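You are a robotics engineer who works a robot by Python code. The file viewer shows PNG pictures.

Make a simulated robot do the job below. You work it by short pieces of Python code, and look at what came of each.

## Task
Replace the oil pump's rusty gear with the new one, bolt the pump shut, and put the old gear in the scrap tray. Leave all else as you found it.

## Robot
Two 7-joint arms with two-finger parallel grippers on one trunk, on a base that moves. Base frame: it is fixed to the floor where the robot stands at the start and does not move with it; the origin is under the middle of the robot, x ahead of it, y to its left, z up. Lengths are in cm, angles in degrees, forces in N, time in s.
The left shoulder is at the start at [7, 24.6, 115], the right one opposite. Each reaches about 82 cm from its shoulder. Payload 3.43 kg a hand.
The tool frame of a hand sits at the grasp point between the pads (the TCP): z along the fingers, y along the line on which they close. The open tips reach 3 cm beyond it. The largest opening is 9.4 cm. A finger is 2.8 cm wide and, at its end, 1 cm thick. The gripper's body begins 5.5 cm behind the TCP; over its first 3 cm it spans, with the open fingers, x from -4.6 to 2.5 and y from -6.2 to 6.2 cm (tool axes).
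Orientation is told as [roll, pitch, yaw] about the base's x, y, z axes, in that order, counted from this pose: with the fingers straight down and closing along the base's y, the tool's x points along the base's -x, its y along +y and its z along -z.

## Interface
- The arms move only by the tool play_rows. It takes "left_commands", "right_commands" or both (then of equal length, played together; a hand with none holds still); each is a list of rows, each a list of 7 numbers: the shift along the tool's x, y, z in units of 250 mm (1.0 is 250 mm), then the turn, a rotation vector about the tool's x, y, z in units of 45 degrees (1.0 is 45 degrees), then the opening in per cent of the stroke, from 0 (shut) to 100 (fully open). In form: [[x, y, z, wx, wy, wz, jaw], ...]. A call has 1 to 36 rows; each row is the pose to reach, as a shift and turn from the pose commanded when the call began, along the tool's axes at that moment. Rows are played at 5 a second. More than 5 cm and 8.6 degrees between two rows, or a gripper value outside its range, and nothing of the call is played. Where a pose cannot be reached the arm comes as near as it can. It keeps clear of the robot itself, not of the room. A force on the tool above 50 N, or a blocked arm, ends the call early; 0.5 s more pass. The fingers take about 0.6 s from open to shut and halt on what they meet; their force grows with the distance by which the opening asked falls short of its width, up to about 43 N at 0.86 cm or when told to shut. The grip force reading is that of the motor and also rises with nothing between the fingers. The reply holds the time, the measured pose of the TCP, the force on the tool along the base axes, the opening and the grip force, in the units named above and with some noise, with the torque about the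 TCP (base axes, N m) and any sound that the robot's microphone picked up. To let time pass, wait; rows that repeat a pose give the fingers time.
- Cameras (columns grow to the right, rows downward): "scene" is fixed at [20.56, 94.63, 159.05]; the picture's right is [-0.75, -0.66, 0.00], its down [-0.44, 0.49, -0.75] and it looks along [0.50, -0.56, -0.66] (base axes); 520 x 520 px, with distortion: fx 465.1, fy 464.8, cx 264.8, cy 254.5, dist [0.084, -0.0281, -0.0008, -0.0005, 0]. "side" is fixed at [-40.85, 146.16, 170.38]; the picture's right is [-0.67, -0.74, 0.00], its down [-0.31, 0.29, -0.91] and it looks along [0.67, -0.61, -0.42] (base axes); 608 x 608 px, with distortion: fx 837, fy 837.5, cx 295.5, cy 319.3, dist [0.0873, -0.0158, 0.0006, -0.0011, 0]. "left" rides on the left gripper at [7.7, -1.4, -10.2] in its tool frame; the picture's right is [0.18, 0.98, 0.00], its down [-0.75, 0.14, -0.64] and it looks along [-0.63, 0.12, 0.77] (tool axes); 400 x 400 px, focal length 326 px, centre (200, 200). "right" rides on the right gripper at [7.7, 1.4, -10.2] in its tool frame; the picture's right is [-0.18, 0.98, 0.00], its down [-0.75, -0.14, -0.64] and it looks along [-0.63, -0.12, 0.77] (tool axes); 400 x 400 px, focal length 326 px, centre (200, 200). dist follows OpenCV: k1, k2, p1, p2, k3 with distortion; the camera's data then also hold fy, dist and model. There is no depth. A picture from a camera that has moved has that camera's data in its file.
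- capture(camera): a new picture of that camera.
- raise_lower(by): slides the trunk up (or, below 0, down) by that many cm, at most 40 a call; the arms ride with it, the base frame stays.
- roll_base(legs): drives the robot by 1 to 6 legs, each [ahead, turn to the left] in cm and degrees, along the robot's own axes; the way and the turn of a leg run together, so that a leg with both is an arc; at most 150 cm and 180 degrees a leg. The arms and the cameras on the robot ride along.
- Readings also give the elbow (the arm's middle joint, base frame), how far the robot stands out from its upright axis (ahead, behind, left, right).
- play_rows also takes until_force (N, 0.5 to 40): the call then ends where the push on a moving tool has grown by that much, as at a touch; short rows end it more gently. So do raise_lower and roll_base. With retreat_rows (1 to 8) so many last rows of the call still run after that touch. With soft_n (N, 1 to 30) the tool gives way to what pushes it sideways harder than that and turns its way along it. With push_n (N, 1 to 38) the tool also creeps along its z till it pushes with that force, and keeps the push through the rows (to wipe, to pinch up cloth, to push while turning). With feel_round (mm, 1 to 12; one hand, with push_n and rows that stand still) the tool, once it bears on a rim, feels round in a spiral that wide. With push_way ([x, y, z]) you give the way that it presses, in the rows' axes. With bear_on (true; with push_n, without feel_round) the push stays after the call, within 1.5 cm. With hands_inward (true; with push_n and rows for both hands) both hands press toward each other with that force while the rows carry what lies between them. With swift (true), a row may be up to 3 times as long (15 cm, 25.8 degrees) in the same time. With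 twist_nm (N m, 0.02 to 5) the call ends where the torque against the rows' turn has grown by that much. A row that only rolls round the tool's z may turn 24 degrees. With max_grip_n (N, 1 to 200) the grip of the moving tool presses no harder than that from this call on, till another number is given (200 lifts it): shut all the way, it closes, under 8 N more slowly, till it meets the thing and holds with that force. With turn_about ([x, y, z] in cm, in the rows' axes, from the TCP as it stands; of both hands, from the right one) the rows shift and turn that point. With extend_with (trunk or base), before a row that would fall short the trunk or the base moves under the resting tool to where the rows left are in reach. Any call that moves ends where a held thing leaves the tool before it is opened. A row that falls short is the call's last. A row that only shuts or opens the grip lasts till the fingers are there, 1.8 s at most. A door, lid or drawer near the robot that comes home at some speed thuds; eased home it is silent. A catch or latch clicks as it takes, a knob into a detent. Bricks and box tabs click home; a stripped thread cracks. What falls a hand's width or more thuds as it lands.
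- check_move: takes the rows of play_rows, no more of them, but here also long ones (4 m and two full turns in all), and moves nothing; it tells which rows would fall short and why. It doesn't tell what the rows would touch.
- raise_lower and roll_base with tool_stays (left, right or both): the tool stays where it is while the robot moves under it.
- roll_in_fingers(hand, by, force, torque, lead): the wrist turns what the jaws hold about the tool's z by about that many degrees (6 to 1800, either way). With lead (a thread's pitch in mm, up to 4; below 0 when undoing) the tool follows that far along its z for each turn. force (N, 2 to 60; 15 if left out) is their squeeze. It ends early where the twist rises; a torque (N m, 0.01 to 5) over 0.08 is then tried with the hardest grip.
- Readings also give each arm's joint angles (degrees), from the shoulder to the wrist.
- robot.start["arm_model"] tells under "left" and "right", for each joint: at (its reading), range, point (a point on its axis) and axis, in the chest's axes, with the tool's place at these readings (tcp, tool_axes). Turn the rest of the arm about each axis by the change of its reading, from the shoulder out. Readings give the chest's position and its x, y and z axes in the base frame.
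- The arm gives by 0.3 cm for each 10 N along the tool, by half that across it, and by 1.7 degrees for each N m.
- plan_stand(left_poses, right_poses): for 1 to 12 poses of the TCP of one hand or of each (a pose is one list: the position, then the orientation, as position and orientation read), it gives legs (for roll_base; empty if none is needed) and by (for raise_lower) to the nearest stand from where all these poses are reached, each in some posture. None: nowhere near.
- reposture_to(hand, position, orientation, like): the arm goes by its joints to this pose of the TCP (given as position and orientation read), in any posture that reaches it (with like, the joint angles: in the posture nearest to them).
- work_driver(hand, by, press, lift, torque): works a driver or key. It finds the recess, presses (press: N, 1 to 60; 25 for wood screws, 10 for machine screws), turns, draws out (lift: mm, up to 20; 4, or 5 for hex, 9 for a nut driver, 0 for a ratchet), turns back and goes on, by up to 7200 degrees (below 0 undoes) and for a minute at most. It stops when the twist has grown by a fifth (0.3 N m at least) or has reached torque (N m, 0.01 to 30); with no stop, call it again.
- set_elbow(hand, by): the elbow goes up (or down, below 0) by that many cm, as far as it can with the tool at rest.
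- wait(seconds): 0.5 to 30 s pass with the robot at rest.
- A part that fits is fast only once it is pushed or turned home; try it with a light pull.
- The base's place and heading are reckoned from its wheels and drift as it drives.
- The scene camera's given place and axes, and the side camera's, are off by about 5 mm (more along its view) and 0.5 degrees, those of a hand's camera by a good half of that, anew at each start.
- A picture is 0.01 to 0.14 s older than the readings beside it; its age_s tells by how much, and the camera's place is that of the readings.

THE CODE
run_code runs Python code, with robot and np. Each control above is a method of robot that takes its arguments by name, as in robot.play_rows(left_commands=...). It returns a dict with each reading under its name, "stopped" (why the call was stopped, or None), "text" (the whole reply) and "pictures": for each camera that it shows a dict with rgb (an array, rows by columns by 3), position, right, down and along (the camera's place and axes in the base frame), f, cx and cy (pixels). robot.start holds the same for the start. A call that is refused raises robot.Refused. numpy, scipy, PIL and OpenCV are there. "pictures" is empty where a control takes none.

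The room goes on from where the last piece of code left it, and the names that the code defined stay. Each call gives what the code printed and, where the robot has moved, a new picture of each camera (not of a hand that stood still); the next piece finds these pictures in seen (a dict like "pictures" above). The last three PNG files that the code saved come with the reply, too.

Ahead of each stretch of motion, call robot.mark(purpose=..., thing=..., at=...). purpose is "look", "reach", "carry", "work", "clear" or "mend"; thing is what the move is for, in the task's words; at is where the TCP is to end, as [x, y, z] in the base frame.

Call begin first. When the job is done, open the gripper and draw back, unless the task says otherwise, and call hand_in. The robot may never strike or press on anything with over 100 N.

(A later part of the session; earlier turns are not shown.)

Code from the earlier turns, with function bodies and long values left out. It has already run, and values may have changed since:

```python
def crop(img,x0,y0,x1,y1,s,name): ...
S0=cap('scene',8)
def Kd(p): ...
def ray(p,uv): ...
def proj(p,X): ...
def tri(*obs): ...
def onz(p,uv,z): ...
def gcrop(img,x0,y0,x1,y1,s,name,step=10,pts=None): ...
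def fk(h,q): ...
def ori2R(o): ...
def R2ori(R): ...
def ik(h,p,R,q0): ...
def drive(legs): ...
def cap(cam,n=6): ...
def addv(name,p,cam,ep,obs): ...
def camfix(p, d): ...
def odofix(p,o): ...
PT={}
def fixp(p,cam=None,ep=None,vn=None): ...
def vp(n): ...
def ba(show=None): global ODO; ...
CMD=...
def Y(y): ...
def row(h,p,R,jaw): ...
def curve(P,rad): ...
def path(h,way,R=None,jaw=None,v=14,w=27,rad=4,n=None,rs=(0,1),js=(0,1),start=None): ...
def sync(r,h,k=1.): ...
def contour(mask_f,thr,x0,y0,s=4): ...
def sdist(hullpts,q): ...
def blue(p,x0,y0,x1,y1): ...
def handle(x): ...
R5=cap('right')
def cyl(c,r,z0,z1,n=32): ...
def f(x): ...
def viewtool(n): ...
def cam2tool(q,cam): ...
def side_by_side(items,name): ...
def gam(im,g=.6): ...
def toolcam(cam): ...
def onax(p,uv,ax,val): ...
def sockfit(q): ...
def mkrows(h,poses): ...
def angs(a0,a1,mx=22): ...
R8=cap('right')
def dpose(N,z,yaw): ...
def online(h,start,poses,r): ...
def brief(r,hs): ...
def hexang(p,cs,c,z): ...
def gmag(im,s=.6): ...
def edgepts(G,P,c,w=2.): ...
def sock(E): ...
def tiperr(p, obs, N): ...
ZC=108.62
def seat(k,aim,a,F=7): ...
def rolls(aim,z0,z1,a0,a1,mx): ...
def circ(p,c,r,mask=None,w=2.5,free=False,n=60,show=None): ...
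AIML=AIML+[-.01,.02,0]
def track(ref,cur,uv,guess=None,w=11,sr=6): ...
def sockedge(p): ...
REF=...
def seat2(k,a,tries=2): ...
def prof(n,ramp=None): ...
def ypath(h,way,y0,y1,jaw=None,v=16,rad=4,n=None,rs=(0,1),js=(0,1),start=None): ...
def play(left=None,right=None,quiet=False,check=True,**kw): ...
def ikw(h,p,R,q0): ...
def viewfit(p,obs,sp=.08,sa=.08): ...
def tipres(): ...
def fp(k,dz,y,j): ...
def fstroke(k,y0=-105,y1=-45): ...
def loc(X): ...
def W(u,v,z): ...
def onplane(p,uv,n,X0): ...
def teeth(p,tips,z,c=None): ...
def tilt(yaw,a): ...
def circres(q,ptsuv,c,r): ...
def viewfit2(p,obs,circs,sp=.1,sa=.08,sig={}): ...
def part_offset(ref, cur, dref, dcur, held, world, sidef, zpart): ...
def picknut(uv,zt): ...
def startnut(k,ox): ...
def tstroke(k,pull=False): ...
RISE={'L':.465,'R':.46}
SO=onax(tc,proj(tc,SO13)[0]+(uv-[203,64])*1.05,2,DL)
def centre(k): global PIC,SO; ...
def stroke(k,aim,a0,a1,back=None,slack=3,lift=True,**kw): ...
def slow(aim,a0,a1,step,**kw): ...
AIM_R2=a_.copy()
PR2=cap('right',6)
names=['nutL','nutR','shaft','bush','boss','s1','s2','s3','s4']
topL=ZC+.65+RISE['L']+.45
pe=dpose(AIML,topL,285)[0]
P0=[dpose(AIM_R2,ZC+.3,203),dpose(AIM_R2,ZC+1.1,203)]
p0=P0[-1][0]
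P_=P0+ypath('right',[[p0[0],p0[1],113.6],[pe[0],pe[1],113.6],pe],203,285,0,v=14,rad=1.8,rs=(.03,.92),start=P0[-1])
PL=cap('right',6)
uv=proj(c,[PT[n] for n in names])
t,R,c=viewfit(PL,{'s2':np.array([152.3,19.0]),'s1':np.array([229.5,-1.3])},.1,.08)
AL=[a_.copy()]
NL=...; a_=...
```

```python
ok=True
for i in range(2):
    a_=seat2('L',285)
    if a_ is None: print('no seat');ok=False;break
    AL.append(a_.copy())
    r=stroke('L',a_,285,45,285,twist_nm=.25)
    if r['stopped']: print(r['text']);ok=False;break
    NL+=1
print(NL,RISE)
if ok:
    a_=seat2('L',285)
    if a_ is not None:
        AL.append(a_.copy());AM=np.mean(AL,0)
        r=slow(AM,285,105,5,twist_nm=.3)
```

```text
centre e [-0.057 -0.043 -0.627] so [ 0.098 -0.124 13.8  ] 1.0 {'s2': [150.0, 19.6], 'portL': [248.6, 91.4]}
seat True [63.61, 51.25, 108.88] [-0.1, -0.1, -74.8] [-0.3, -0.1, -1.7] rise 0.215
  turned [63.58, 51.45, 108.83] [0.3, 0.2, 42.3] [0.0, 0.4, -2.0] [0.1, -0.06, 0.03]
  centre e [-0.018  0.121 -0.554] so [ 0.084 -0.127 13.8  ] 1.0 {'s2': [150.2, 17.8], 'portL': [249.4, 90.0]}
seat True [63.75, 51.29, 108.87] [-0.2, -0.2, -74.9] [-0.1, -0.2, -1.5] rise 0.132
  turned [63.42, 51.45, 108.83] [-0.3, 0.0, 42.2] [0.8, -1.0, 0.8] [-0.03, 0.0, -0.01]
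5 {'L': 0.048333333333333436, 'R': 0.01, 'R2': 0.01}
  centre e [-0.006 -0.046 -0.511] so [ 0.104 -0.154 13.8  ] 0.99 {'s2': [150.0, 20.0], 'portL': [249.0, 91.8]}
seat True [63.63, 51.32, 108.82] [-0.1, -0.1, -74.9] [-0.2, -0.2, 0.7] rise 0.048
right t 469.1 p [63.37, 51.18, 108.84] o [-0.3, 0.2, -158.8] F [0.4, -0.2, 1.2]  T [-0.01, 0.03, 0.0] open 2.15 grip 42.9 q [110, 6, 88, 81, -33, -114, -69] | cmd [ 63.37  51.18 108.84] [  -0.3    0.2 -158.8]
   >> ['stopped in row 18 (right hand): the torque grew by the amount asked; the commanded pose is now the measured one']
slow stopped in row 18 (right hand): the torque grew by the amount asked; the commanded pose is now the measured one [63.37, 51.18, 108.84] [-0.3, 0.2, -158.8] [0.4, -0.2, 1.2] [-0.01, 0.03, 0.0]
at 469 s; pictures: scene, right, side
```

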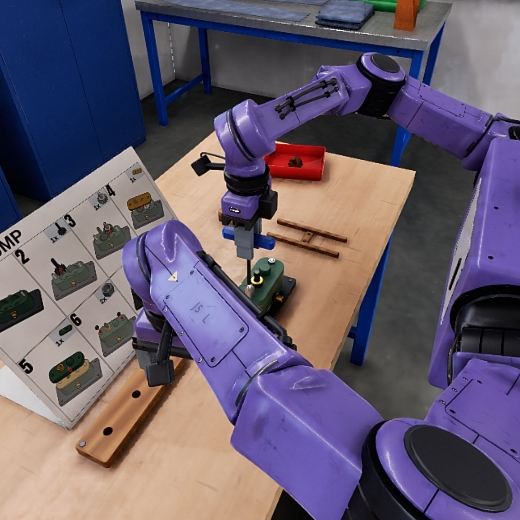

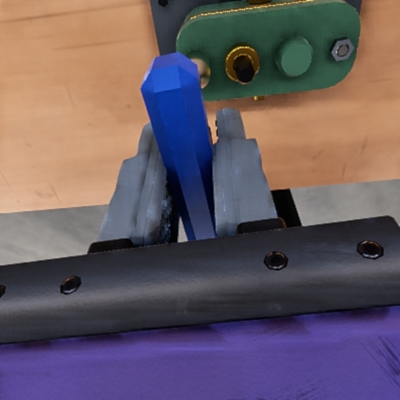

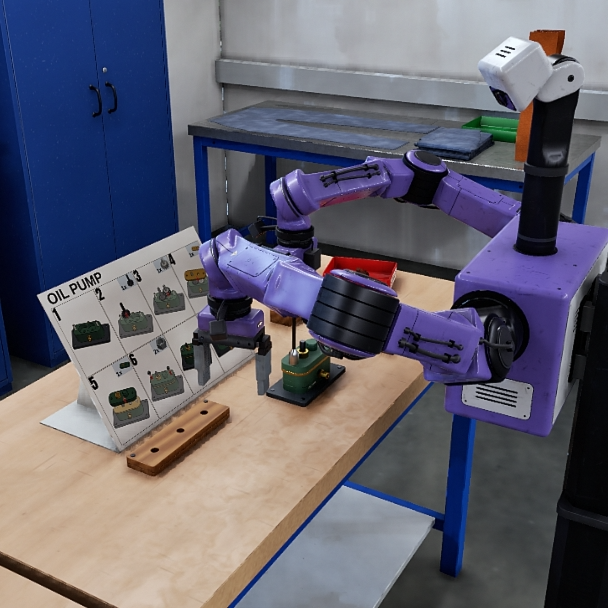

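```python
YL=201.2
PL2=cap('right',6)
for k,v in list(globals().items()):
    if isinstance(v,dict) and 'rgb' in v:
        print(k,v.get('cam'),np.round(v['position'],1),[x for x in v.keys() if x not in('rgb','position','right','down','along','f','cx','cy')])
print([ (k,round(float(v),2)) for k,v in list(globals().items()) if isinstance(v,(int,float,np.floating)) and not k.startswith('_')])
side_by_side([(gam(PL2['rgb']),150,0,370,120,6)],'a.png')
```

```text
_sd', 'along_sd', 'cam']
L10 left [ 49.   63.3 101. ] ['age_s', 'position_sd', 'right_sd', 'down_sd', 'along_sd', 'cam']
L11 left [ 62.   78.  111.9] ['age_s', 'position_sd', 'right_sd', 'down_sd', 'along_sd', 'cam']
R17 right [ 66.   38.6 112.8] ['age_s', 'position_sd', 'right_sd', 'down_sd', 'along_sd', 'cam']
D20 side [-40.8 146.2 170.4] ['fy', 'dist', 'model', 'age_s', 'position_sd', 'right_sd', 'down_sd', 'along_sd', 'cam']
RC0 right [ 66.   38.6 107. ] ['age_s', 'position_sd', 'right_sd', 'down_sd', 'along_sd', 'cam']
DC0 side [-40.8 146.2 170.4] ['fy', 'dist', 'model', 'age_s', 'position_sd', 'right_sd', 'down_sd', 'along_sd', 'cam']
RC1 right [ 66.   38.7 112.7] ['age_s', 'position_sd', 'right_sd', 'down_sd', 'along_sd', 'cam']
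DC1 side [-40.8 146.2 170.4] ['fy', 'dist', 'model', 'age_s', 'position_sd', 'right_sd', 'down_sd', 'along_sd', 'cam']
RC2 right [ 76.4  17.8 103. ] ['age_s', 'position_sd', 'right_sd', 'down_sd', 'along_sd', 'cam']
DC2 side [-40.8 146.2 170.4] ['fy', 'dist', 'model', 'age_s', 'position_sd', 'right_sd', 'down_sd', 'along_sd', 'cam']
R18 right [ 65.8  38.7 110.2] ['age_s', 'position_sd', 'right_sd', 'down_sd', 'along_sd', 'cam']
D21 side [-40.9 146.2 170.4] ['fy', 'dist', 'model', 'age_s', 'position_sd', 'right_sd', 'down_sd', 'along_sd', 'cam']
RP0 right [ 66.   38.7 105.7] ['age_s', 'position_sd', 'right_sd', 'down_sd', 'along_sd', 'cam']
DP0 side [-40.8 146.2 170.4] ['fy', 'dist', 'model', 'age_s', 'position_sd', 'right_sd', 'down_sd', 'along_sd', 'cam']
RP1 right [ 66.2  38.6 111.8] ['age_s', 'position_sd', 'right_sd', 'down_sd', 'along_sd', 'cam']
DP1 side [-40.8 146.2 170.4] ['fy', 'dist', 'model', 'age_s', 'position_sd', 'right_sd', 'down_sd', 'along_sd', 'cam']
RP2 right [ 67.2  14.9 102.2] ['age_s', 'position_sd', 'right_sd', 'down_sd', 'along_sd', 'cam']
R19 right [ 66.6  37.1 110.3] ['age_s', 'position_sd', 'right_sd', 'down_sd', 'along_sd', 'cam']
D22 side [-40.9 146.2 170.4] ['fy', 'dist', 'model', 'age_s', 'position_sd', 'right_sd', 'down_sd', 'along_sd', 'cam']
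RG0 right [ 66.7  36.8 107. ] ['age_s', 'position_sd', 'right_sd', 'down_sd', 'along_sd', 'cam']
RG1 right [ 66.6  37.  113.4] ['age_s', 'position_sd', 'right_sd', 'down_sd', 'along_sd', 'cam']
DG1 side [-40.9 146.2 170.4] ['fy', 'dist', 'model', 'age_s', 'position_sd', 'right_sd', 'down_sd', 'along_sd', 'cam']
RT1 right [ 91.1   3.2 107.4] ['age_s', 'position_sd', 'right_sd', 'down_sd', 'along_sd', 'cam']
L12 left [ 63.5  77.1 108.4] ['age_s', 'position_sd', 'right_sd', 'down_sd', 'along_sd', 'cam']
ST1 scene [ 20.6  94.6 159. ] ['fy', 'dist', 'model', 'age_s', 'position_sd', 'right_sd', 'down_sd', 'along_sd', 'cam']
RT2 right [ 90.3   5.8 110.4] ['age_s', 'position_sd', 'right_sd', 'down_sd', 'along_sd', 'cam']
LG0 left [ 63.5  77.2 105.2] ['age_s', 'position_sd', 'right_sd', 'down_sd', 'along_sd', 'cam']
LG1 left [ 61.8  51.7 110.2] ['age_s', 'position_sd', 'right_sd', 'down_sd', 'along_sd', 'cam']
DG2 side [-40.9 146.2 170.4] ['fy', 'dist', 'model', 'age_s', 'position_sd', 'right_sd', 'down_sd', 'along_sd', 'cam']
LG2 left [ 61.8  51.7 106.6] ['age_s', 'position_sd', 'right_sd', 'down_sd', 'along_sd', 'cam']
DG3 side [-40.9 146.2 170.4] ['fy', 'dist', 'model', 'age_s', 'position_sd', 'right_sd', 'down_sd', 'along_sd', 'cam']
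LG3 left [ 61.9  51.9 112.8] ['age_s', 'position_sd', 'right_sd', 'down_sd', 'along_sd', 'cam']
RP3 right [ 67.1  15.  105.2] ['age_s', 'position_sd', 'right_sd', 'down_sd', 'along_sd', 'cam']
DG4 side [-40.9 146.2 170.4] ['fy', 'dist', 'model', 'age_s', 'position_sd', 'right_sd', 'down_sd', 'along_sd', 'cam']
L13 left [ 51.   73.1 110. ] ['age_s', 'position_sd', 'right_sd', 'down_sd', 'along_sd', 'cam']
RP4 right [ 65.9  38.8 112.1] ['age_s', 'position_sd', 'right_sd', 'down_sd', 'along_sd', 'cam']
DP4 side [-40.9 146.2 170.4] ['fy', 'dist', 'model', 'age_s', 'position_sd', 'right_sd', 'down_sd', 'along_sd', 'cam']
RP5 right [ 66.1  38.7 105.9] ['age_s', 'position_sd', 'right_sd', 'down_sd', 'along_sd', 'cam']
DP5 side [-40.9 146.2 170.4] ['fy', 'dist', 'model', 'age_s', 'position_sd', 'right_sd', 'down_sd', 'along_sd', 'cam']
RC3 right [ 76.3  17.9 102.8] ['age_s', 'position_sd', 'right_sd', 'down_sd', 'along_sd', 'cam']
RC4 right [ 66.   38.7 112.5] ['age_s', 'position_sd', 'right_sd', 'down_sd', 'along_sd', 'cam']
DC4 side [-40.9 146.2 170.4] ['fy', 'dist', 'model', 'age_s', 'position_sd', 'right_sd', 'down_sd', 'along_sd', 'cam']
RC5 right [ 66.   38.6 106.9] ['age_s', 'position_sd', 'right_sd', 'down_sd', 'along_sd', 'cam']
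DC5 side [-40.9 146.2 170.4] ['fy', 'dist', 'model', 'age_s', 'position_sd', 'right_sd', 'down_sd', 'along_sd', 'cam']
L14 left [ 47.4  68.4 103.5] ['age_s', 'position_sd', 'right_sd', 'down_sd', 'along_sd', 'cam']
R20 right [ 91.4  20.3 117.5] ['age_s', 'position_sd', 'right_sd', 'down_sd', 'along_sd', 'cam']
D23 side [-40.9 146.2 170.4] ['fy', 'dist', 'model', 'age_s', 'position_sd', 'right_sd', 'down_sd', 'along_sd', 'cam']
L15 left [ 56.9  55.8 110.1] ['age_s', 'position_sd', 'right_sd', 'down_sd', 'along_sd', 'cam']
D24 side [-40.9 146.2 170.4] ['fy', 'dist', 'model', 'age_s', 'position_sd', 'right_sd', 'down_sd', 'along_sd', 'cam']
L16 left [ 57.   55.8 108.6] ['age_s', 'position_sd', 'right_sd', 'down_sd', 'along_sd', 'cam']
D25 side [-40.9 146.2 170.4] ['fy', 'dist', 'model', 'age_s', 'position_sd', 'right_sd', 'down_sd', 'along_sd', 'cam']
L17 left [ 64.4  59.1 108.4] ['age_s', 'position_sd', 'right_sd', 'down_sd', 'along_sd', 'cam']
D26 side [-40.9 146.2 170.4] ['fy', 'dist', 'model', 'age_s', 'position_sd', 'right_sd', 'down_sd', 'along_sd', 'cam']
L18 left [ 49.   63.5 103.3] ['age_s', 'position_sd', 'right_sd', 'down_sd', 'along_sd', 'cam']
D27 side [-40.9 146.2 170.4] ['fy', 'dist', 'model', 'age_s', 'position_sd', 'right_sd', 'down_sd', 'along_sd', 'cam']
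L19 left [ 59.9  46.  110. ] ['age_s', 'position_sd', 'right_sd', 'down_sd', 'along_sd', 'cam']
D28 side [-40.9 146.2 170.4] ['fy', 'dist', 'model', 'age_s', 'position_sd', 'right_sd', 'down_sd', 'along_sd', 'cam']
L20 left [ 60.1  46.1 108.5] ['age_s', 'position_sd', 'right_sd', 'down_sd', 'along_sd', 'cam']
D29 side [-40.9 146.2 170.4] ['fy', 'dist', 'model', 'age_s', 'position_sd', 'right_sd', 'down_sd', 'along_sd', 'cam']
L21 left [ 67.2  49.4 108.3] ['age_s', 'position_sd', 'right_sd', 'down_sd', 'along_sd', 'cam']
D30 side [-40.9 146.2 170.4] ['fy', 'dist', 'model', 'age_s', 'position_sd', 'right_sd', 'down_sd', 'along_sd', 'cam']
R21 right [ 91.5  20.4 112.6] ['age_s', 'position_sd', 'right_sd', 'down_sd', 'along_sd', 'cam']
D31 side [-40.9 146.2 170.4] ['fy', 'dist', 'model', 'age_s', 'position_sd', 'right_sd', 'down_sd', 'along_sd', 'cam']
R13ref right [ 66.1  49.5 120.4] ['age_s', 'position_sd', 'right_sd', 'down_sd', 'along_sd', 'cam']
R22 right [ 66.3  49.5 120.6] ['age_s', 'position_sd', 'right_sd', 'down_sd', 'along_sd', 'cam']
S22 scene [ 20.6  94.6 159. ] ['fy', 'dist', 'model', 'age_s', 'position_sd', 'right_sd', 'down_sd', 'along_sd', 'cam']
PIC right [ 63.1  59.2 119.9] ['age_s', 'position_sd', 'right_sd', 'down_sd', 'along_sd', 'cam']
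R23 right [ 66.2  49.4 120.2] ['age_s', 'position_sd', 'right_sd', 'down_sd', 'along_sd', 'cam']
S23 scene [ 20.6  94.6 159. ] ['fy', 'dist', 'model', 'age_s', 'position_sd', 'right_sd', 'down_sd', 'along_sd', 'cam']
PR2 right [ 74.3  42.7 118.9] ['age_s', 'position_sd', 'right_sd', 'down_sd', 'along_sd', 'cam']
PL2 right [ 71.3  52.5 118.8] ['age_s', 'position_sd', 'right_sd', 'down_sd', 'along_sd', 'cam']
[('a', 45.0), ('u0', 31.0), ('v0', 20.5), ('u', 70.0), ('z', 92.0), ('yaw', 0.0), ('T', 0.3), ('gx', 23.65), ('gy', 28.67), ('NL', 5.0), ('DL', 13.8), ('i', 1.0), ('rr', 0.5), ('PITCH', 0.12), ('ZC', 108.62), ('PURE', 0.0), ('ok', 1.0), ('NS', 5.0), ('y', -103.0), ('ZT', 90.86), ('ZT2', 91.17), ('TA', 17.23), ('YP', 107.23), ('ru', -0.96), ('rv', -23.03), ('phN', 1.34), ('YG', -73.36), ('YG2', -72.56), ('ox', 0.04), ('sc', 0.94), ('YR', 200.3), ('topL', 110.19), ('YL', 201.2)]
at 469 s; pictures: a.png
```

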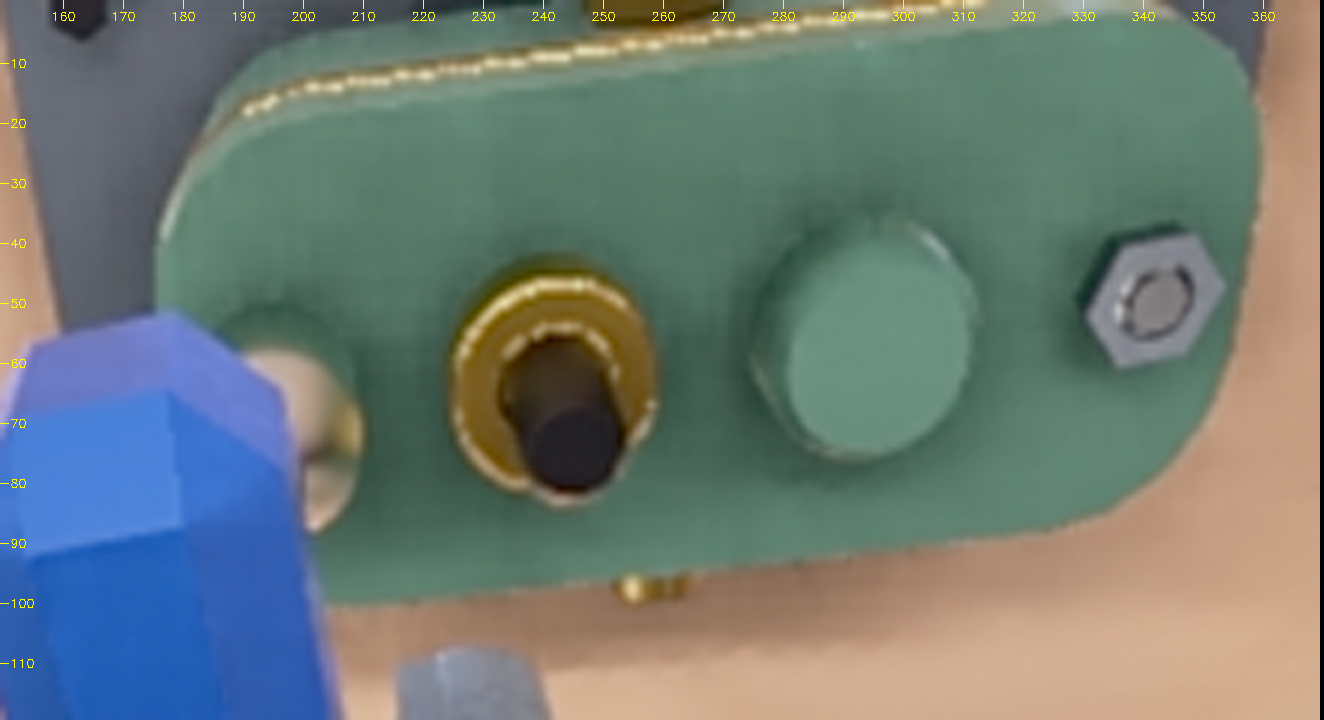

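```python
c=fixp(PL2)
hexang(c,[(335.7,39.8),(347.5,37.5),(353.5,47),(347.8,58.3),(336,60.8),(330.3,51.3)],(342,49.3),95.36)
items=[]
ks=[k for k,v in list(globals().items()) if isinstance(v,dict) and 'rgb' in v and v.get('cam') in('left','right')]
print(ks[:30])
for k in ks[:16]:
    v=globals()[k]
    try:q=proj(fixp(v),[PT['nutL'],PT['nutR']])
    except Exception as e:print(k,e);continue
    print(k,np.round(v['position'],1),q.round(0).tolist())
```

```text
[0.84 0.76 0.75 0.82 0.78 0.78] [55. 59. 52. 55. 56. 50.] 54.5 [66.79 41.62 95.36]
['v', 'R1', 'L1', 'R2', 'c', 'R3', 'R4', 'R5', 'R6', 'p', 'R7', 'R8', 'R9', 'R10', 'R9b', 'R9c', 'R9d', 'R11', 'R12', 'R13', 'PL', 'L2', 'R14', 'R15', '_', 'L3', 'R16', 'L4', 'L5', 'L6']
v [ 71.3  52.5 118.8] [[193.0, 70.0], [340.0, 52.0]]
R1 [ 58.1  49.1 128.9] [[213.0, 6.0], [105.0, 25.0]]
L1 [ 33.1  77.7 119.4] [[-269.0, 138.0], [-426.0, 112.0]]
R2 [ 69.5  26.5 127. ] [[415.0, 96.0], [338.0, 46.0]]
c [ 71.4  52.3 119. ] [[190.0, 66.0], [336.0, 49.0]]
R3 [ 91.5  20.3 119.5] [[390.0, 281.0], [408.0, 223.0]]
R4 [ 91.6  20.4 112.6] [[422.0, 335.0], [451.0, 279.0]]
R5 [ 73.9  31.2 124.2] [[269.0, 175.0], [264.0, 85.0]]
R6 [ 64.6  43.5 120.1] [[197.0, 63.0], [162.0, -128.0]]
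p [ 66.1  49.4 119.9] [[154.0, -132.0], [196.0, 61.0]]
R7 [ 63.1  59.1 119.3] [[186.0, 50.0], [213.0, 163.0]]
R8 [ 56.1  48.9 119.9] [[195.0, 63.0], [55.0, 57.0]]
R9 [ 63.5  43.4 119.5] [[196.0, 64.0], [135.0, -124.0]]
R10 [ 63.5  43.5 123. ] [[197.0, 50.0], [145.0, -117.0]]
R9b [ 65.9  43.8 119.5] [[197.0, 66.0], [193.0, -134.0]]
R9c [ 69.2  45.9 119.6] [[197.0, 65.0], [284.0, -103.0]]
at 469 s; pictures: none, as the robot has not moved
```

```python
side_by_side([(gam(R5['rgb']),249,155,289,195,12),(gam(R5['rgb']),244,65,284,105,12),(gam(R8['rgb']),35,37,75,77,12)],'a.png')
```

```text
at 469 s; pictures: a.png
```

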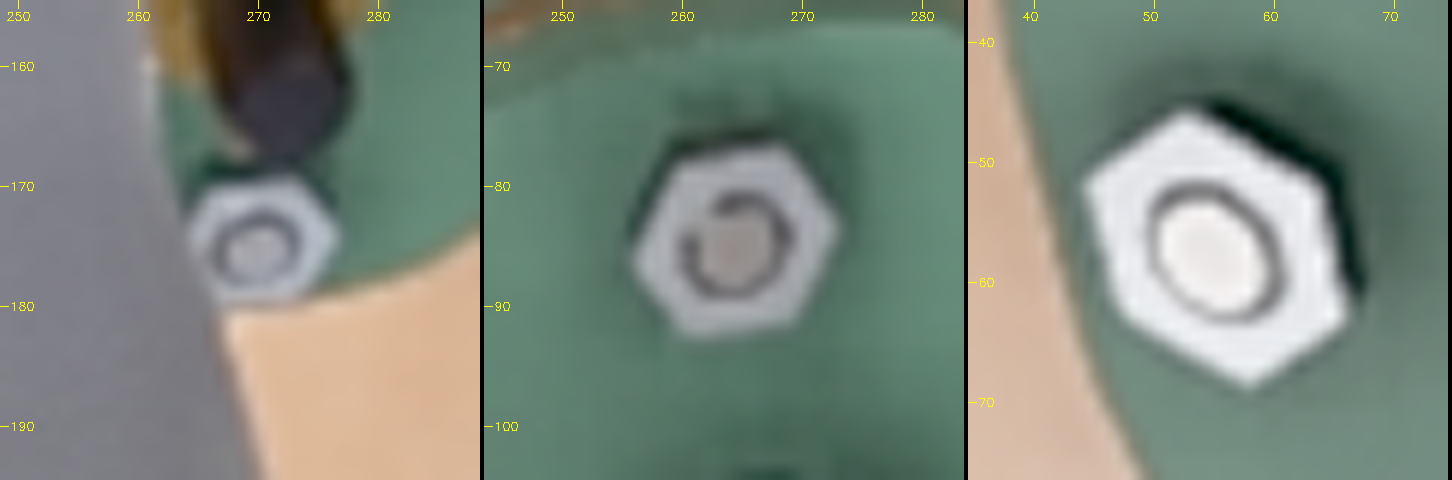

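```python
hexang(fixp(R5),[(259.7,77.8),(268.3,76.3),(273.2,83.5),(269.3,91.3),(260.3,92.7),(255.7,86)],(264.5,84.7),95.36)
hexang(fixp(R5),[(266.8,169.3),(273,169),(276.8,174.3),(273.6,179.8),(267,180),(264,174.7)],(270.2,174.6),95.4)
hexang(fixp(R8),[(52.8,45.3),(64,52),(66.7,63),(58,69),(47.3,62.8),(44,51.8)],(55.4,57.3),95.36)
```

```text
[0.8  0.79 0.78 0.8  0.8  0.79] [16. 19. 15. 17. 15. 15.] 16.1 [66.54 41.57 95.36]
[0.85 0.77 0.72 0.86 0.78 0.68] [10. 22. 10. 10. 18.  8.] 12.7 [63.49 51.25 95.4 ]
[0.82 0.81 0.82 0.83 0.8  0.81] [16. 16. 20. 16. 18. 21.] 18.1 [66.57 41.68 95.36]
at 469 s; pictures: none, as the robot has not moved
```

```python
robot.mark(purpose='work',thing='left cover nut (tighten it)',at=[63.4,51.2,108.75])
r=slow(AM,YL,YL-12,1.0,twist_nm=1.0)
print([l for l in r['text'].split('\n') if 'sound' in l or 'heard' in l])
```

```text
slow None [63.38, 51.23, 108.84] [-0.2, 0.0, -169.8] [-0.4, 3.1, 3.4] [0.19, 0.08, 0.49]
[]
at 472 s; pictures: scene, right, side
```

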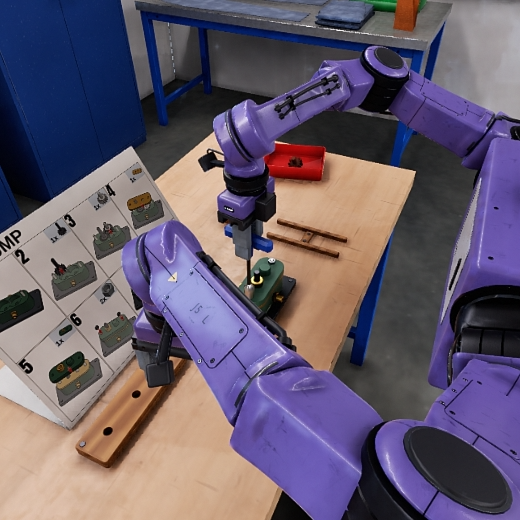

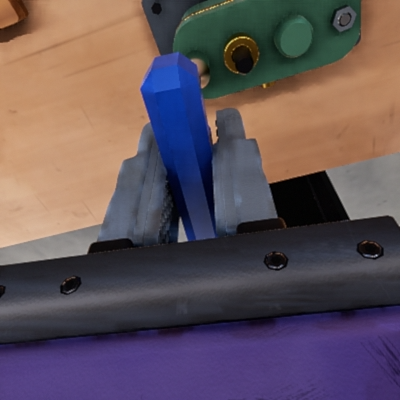

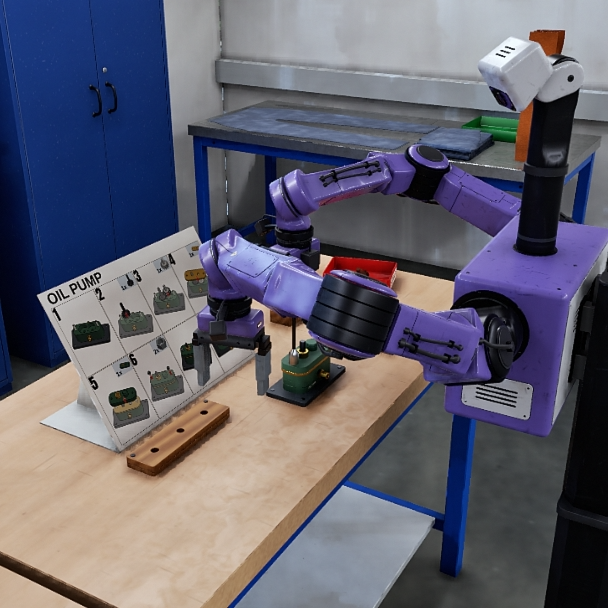

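```python
r=slow(AM,YL-12,161,1.5,twist_nm=.7)
print(r['text'].split('chest axes')[1], r['right_opening'])
p=cap('right',4)
side_by_side([(gam(PL2['rgb']),130,30,260,250,4),(gam(p['rgb']),130,30,260,250,4)],'a.png')
```

```text
slow None [63.42, 51.33, 108.74] [-0.3, -0.1, 163.2] [-0.8, 2.2, 0.7] [-0.02, 0.05, 1.0]
: [[0.944, 0.3298, -0.0003], [-0.3298, 0.944, -0.0009], [0.0, 0.0009, 1.0]] 2.15
at 477 s; pictures: scene, right, side, a.png
```

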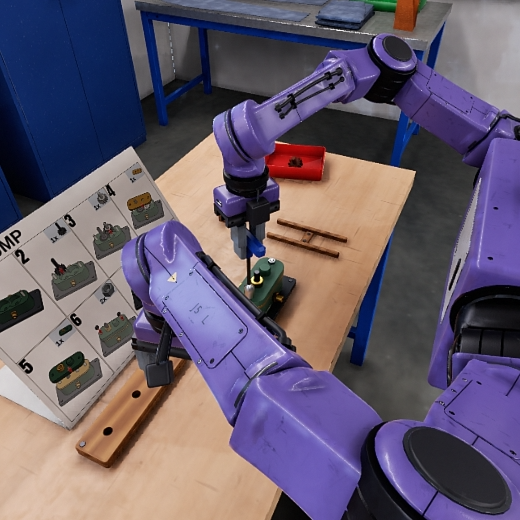

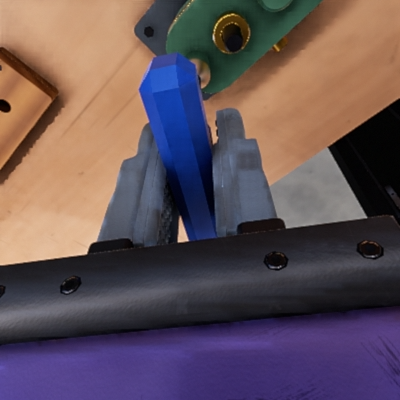

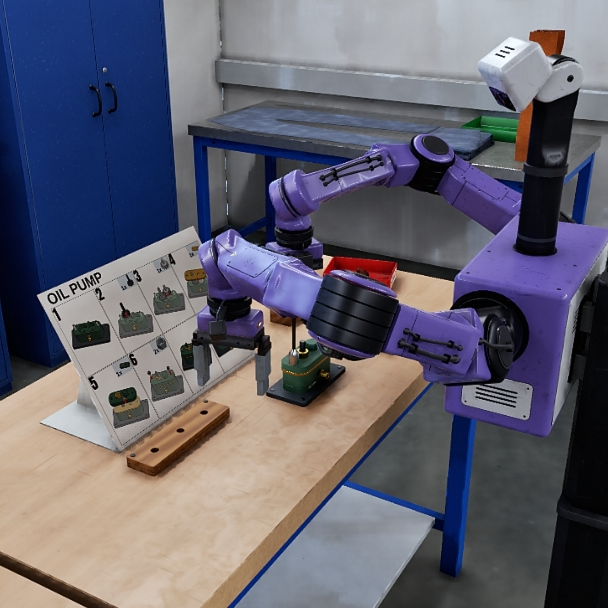

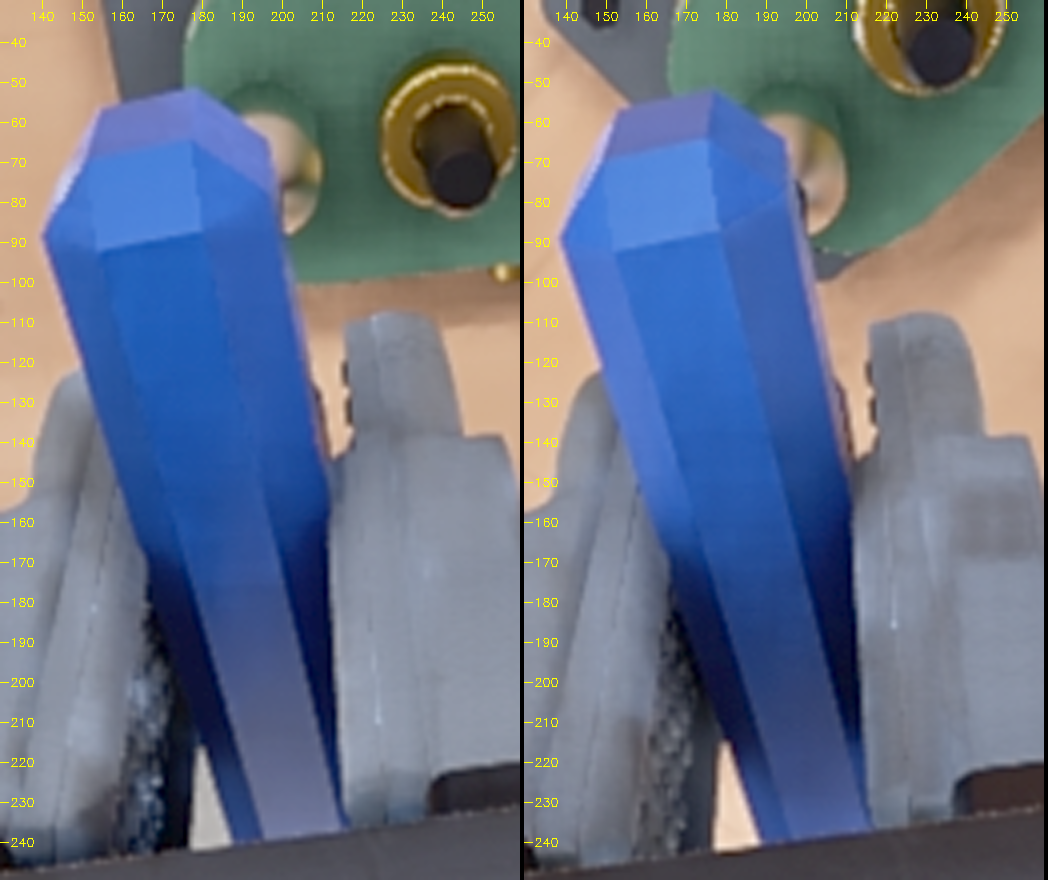

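```python
r=slow(AM,161,155,1.5,twist_nm=.3)
yl=r['right_orientation'][2]%360
if abs(r['right_wrist_torque'][2])>.9:
    RISE['L']=0.
    topR=ZC+.65+.01+.45
    pe=dpose(AIM_R2,topR,204)[0]
    robot.mark(purpose='carry',thing='nut driver (back to the right cover nut)',at=pe.round(1).tolist())
    P0=[dpose(AM,ZC+.15,yl+3.5),dpose(AM,ZC+.4,yl+4),dpose(AM,ZC+1.1,yl+4)]
    p0=P0[-1][0]
    P_=P0+ypath('right',[[p0[0],p0[1],113.6],[pe[0],pe[1],113.6],pe],yl+4,204,0,v=10,rad=1.8,rs=(.03,.92),start=P0[-1])
    print(min(np.linalg.norm((q[0]+q[1]@SO-PT['shaft'])[:2]) for q in P_ if (q[0]+q[1]@SO)[2]<99.2))
    r=play(right=P_)
    print(centre('R2'),AIM_R2)
    side_by_side([(gam(PIC['rgb']),20,0,260,130,6)],'a.png')
```

```text
slow None [63.43, 51.35, 108.74] [-0.2, -0.2, 157.5] [-1.2, 2.9, 1.1] [0.01, 0.07, 1.08]
3.260012026527298
right t 481.5 p [66.55, 41.25, 109.72] o [0.0, 0.1, -155.8] F [-0.5, 0.9, -1.1]  T [0.01, 0.0, 0.01] open 2.18 grip 43.2 q [109, 25, 91, 97, -32, -119, -72] | cmd [ 66.52  41.36 109.73] [   0.    0. -156.]
  centre e [-0.193  0.077 -0.619] so [ 0.06  -0.162 13.8  ] 0.97 {'s1': [41.0, 7.2], 's3': [220.0, 78.0], 'shaft': [91.8, 83.4]}
[66.32033573 41.61487129 95.93      ] [66.55650685 41.54756985 95.96333333]
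at 481 s; pictures: scene, right, side, a.png
```

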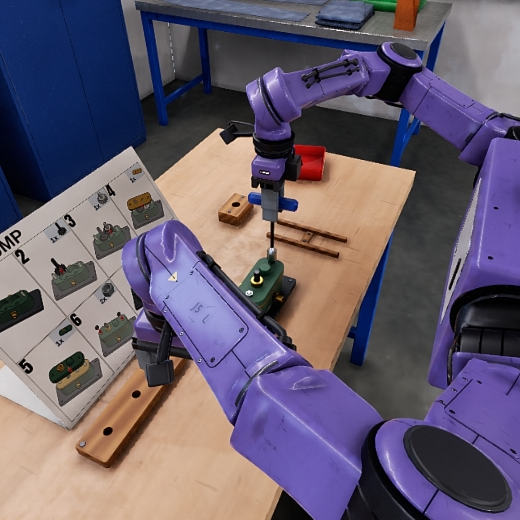

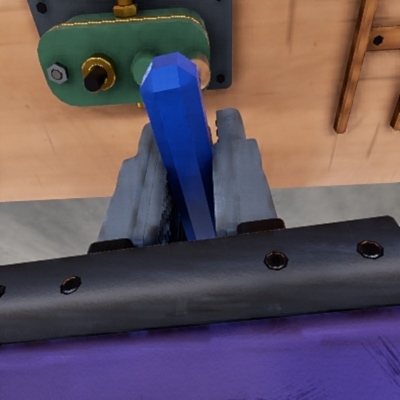

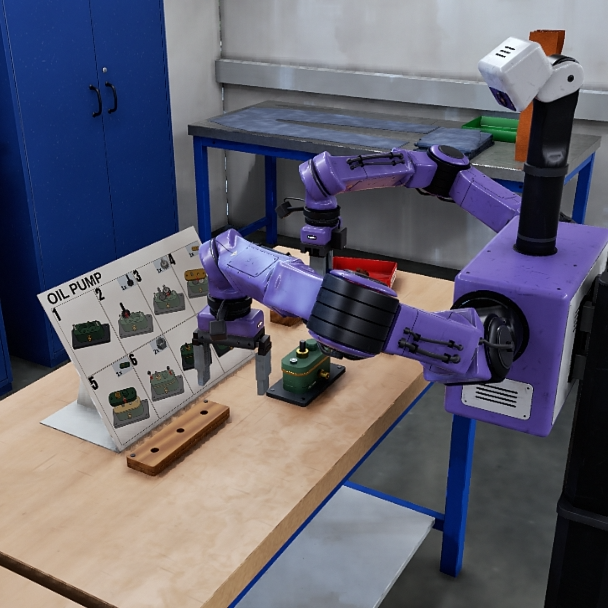

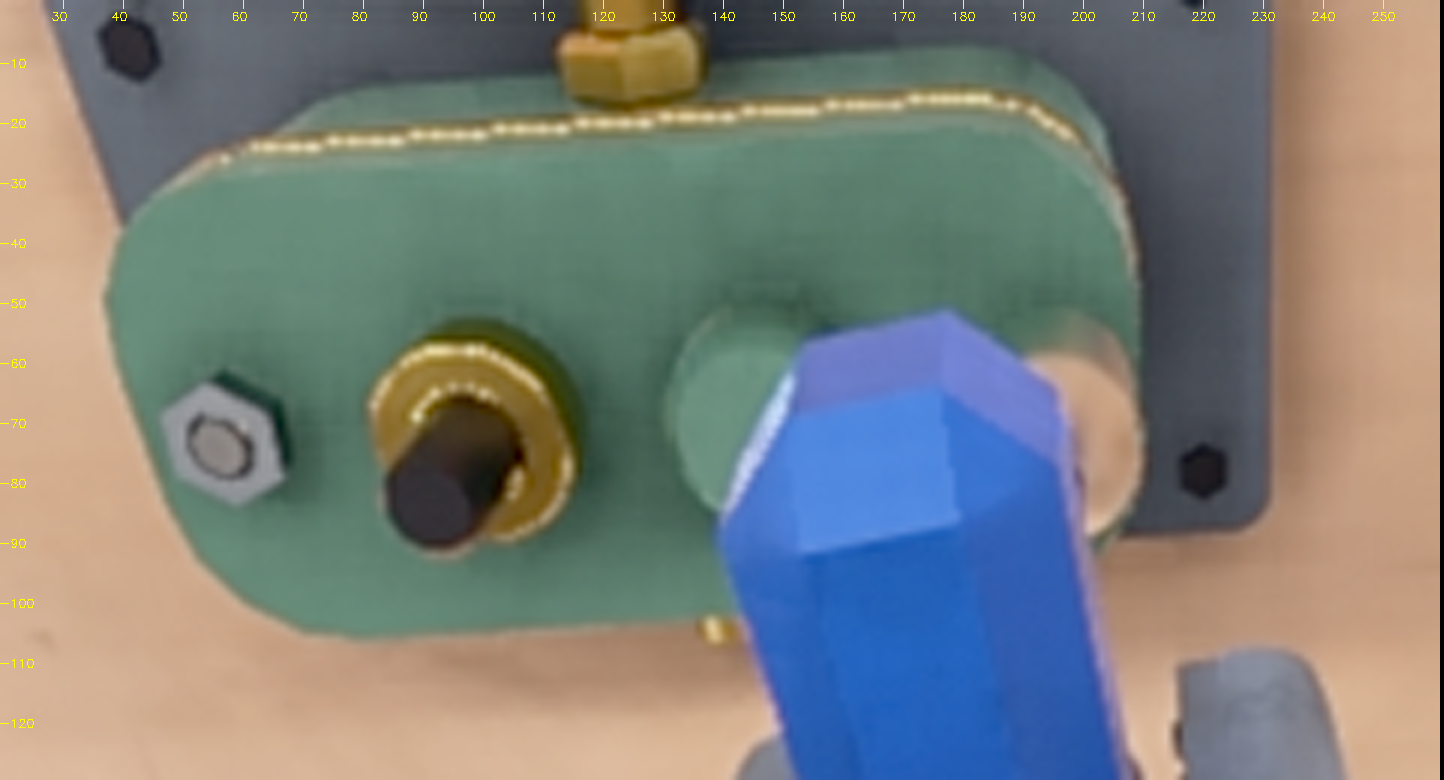

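```python
def fitres(p,obs,so,sp=.3,sa=.3):
    t,R,c=viewfit(p,obs,sp,sa);e=PT['nutR']-(t+R@so)
    print('e',e.round(3),'t',t.round(2),'res',(proj(c,[PT[k] for k in obs])-np.array(list(obs.values()))).round(1).tolist(),'nut px',proj(c,PT['nutR']).round(1))
o0={'s1':(40.7,18.4),'s3':(225.6,77.2),'shaft':(92.6,92.5),'bush':(99.7,80.7)}
fitres(PR2,o0,REF['R2']['so']);fitres(PR2,o0,REF['R2']['so'],.1,.08)
p=cap('right',8)
o1={k:track(PR2,p,np.array(v),proj(fixp(p),PT[k])[0],w=17 if k=='bush' else 7)[0] for k,v in o0.items()};print(o1)
fitres(p,o1,SO);fitres(p,o1,SO,.1,.08)
s=cap('scene',6)
side_by_side([(gam(PR2['rgb']),175,40,235,100,8),(gam(p['rgb']),175,40,235,100,8),(gam(s['rgb']),255,235,290,270,14)],'a.png')
```

```text
e [-0.063 -0.034  0.277] t [ 66.58  41.4  108.88] res [[-0.1, 0.0], [-0.0, -0.1], [-0.3, 0.0], [0.4, 0.1]] nut px [[194.8  66.2]]
e [-0.036 -0.034  0.303] t [ 66.58  41.41 108.85] res [[-0.2, 0.2], [0.2, -0.5], [-0.3, 0.2], [0.4, 0.2]] nut px [[194.8  65.9]]
{'s1': array([41. ,  7.2]), 's3': array([220.,  78.]), 'shaft': array([91.6, 83.4]), 'bush': array([98.4, 72.8])}
e [-0.237  0.093 -0.631] t [ 66.77  41.33 109.79] res [[-0.1, 0.1], [0.0, -0.1], [-0.3, 0.1], [0.4, -0.1]] nut px [[192.2  64.9]]
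e [-0.195  0.095 -0.606] t [ 66.73  41.34 109.76] res [[-0.3, 0.4], [0.2, -0.6], [-0.3, 0.1], [0.4, -0.0]] nut px [[192.3  64.4]]
at 481 s; pictures: a.png
```

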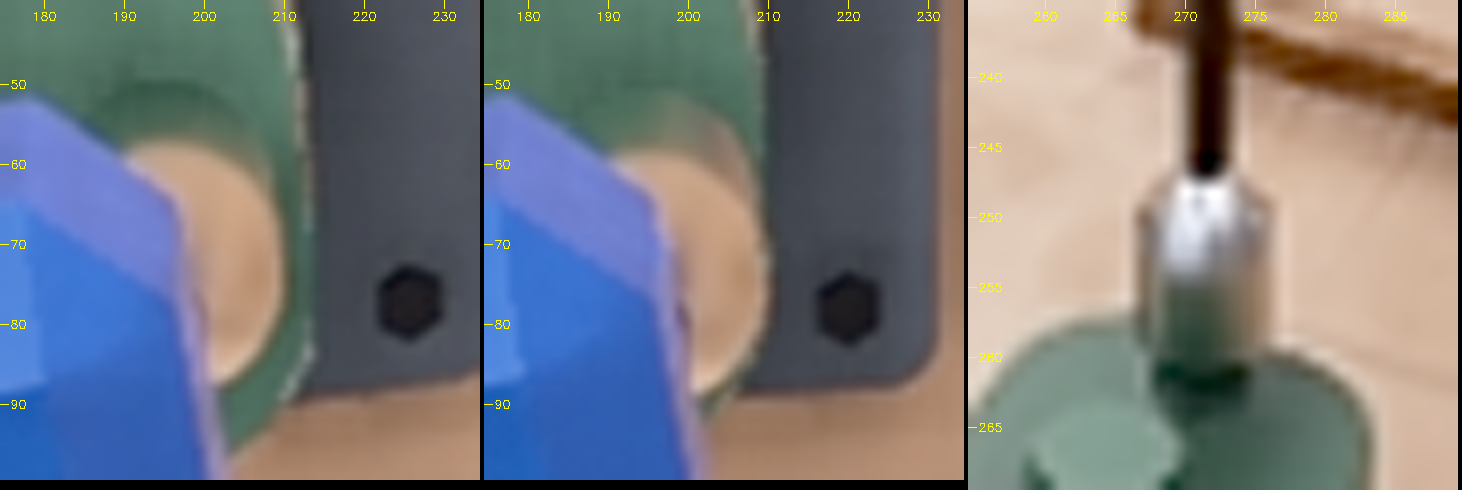

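```python
c_=CMD['right'];aim=c_[0]+c_[1]@SO+np.array([-.16,.11,0])
robot.mark(purpose='work',thing='right cover nut (tighten it)',at=dpose(aim,108.75,155)[0].round(1).tolist())
r=play(right=[dpose(aim,z,204) for z in (109.66,109.55,109.4,109.2,109.0,108.85,108.72)],until_force=7)
if r['right_position'][2]<ZC+.36:
    r=slow(aim,204,162,1.5,twist_nm=1.15)
    print(r['text'].split('chest axes')[1])
```

```text
right t 483.3 p [66.54, 41.46, 108.84] o [0.1, 0.0, -155.8] F [1.3, 1.3, 0.8]  T [0.04, -0.03, 0.01] open 2.18 grip 42.9 q [108, 25, 90, 98, -33, -118, -72] | cmd [ 66.36  41.47 108.72] [   0.    0. -156.]
slow None [66.39, 41.49, 108.76] [-0.1, 0.2, 164.2] [3.2, 2.5, 3.3] [0.07, -0.07, 0.97]
: [[0.944, 0.3298, -0.0004], [-0.3298, 0.944, -0.0002], [0.0003, 0.0003, 1.0]]
at 491 s; pictures: scene, right, side
```

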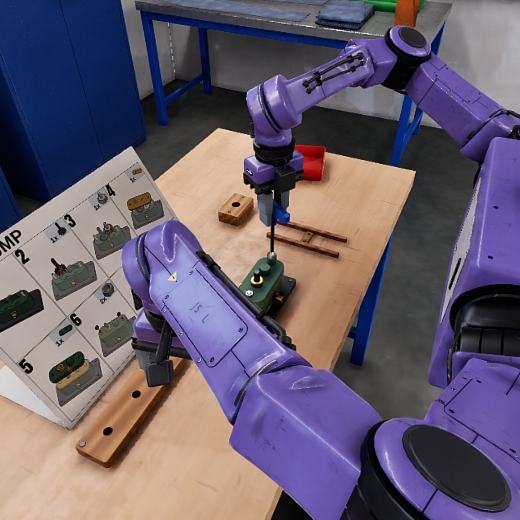

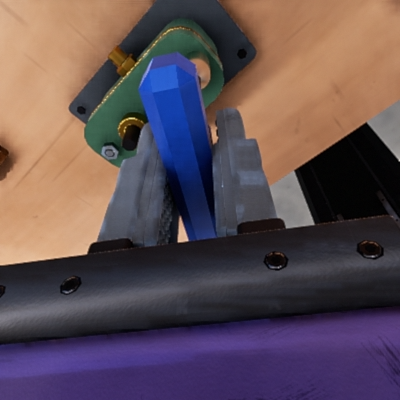

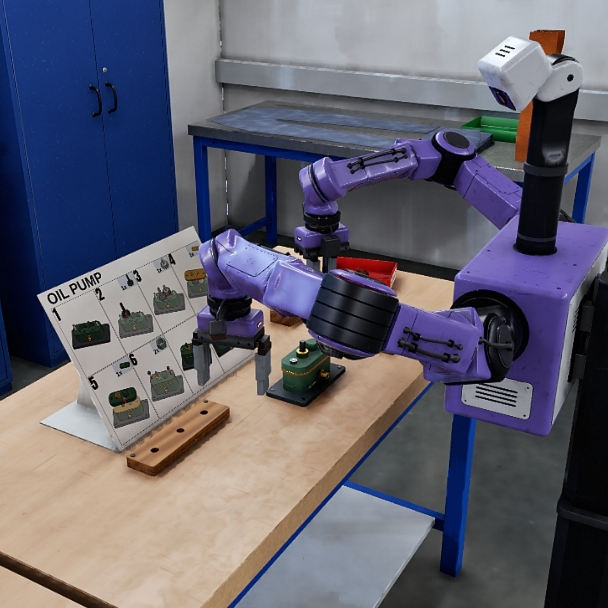

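```python
r=slow(aim,162,155,1.5,twist_nm=.35)
yr=r['right_orientation'][2]%360
if abs(r['right_wrist_torque'][2])>.95:
    H=PT['dhole'];pe=dpose(H,105.6,107)[0]
    robot.mark(purpose='carry',thing='nut driver (back into its stand)',at=dpose(H,102.4,107)[0].round(1).tolist())
    P0=[dpose(aim,ZC+.15,yr+3.5),dpose(aim,ZC+.4,yr+4),dpose(aim,ZC+1.1,yr+4)]
    p0=P0[-1][0]
    P_=P0+ypath('right',[[p0[0],p0[1],112.8],[pe[0],pe[1],110],pe],yr+4,107,0,v=16,rad=2,rs=(.04,.92),start=P0[-1])
    r=play(right=P_)
    PD=cap('right',6);c=fixp(PD)
    nm=[k for k in PT if k.startswith('d')]
    uv=proj(c,[PT[n] for n in nm])
    for n,q in zip(nm,uv):print(n,PT[n].round(2),q.round(1))
    print(track(PR2,PD,np.array([203.,61]),w=6,sr=5),proj(toolcam('right'),SO))
    s=cap('scene',6)
    side_by_side([(gam(PD['rgb']),120,0,280,130,5,uv),(s['rgb'],210,170,270,235,10)],'a.png')
```

```text
slow None [66.4, 41.51, 108.76] [0.0, 0.2, 157.2] [2.9, 2.2, 1.6] [0.05, 0.0, 1.14]
right t 496.9 p [90.57, 28.16, 105.48] o [0.4, -0.1, 107.4] F [0.2, 0.0, -1.1]  T [0.02, -0.03, 0.03] open 2.16 grip 43.3 q [112, 28, 66, 58, -32, -108, -28] | cmd [ 90.38  28.22 105.6 ] [  0.   0. 107.]
dhole [90.56 28.21 90.84] [194.8  60.4]
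ds1 [89.61 31.5  91.01] [201.9 104.7]
ds2 [91.6  25.02 91.07] [184.6  10.4]
(array([203.2,  62. ]), 0.860903799533844) [[194.08025011  64.77918242]]
at 497 s; pictures: scene, right, side, a.png
```

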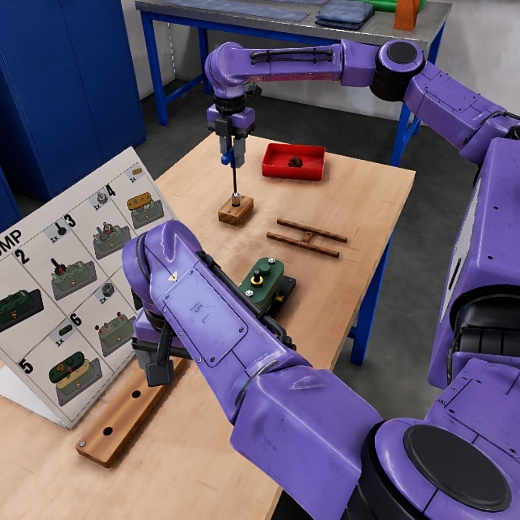

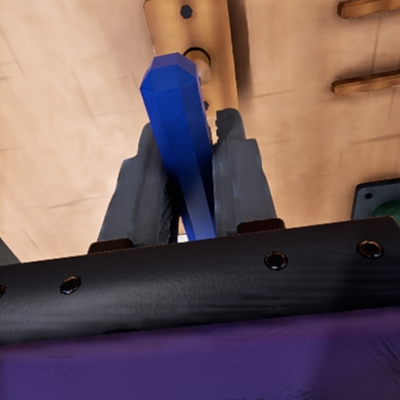

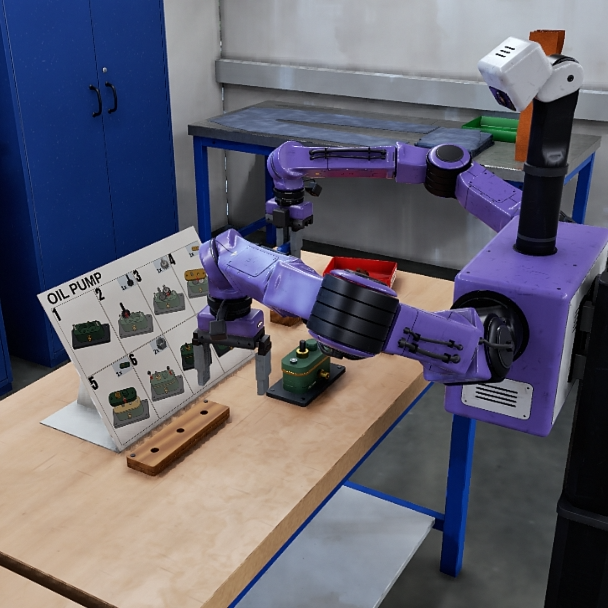

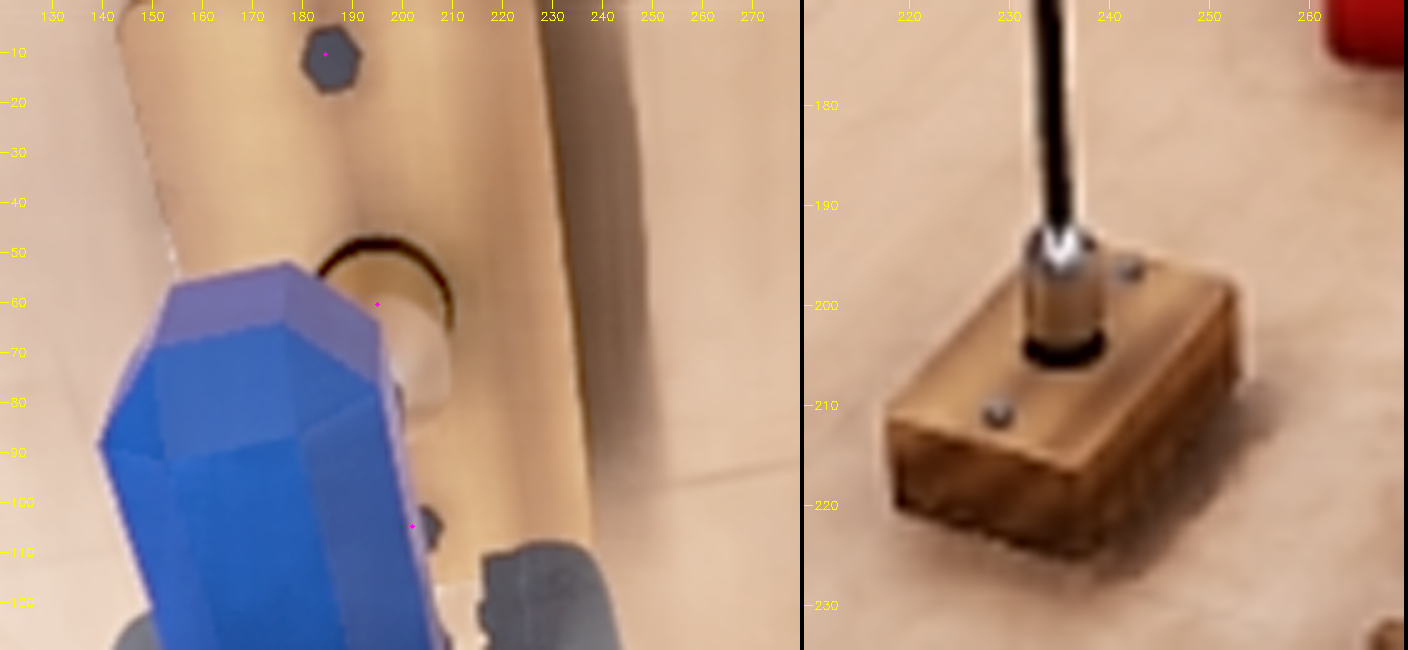

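```python
t,R,c=viewfit(PD,{'ds2':(185.7,11.4),'ds1':(202.8,105.2)},.1,.08)
e=PT['dhole']-(t+R@SO);print(e);e[2]=0
c_=CMD['right'];aim=c_[0]+c_[1]@SO+e
r=play(right=[dpose(aim,z,107) for z in np.r_[105.45,105.2,np.arange(104.85,102.6,-.4),102.55,102.35,102.2,102.05]],until_force=5)
s=cap('scene',6);p=cap('right',4)
side_by_side([(gam(p['rgb']),120,0,280,130,4),(s['rgb'],205,140,270,235,7),(S0['rgb'],205,140,270,235,7)],'a.png')
```

```text
[-0.11981994  0.0049343  -0.88055241]
right t 499.9 p [90.53, 28.21, 102.45] o [0.3, -0.1, 107.4] F [0.3, 0.6, 0.7]  T [-0.01, -0.07, 0.03] open 2.16 grip 43.5 q [109, 29, 66, 60, -36, -105, -28] | cmd [ 90.27  28.23 102.45] [  0.   0. 107.]
   >> ["stopped in row 12 (right hand): the force on the tool changed by as much as was asked; the commanded pose now lies on the row's line, as far along as the tool got"]
at 500 s; pictures: scene, right, side, a.png
```

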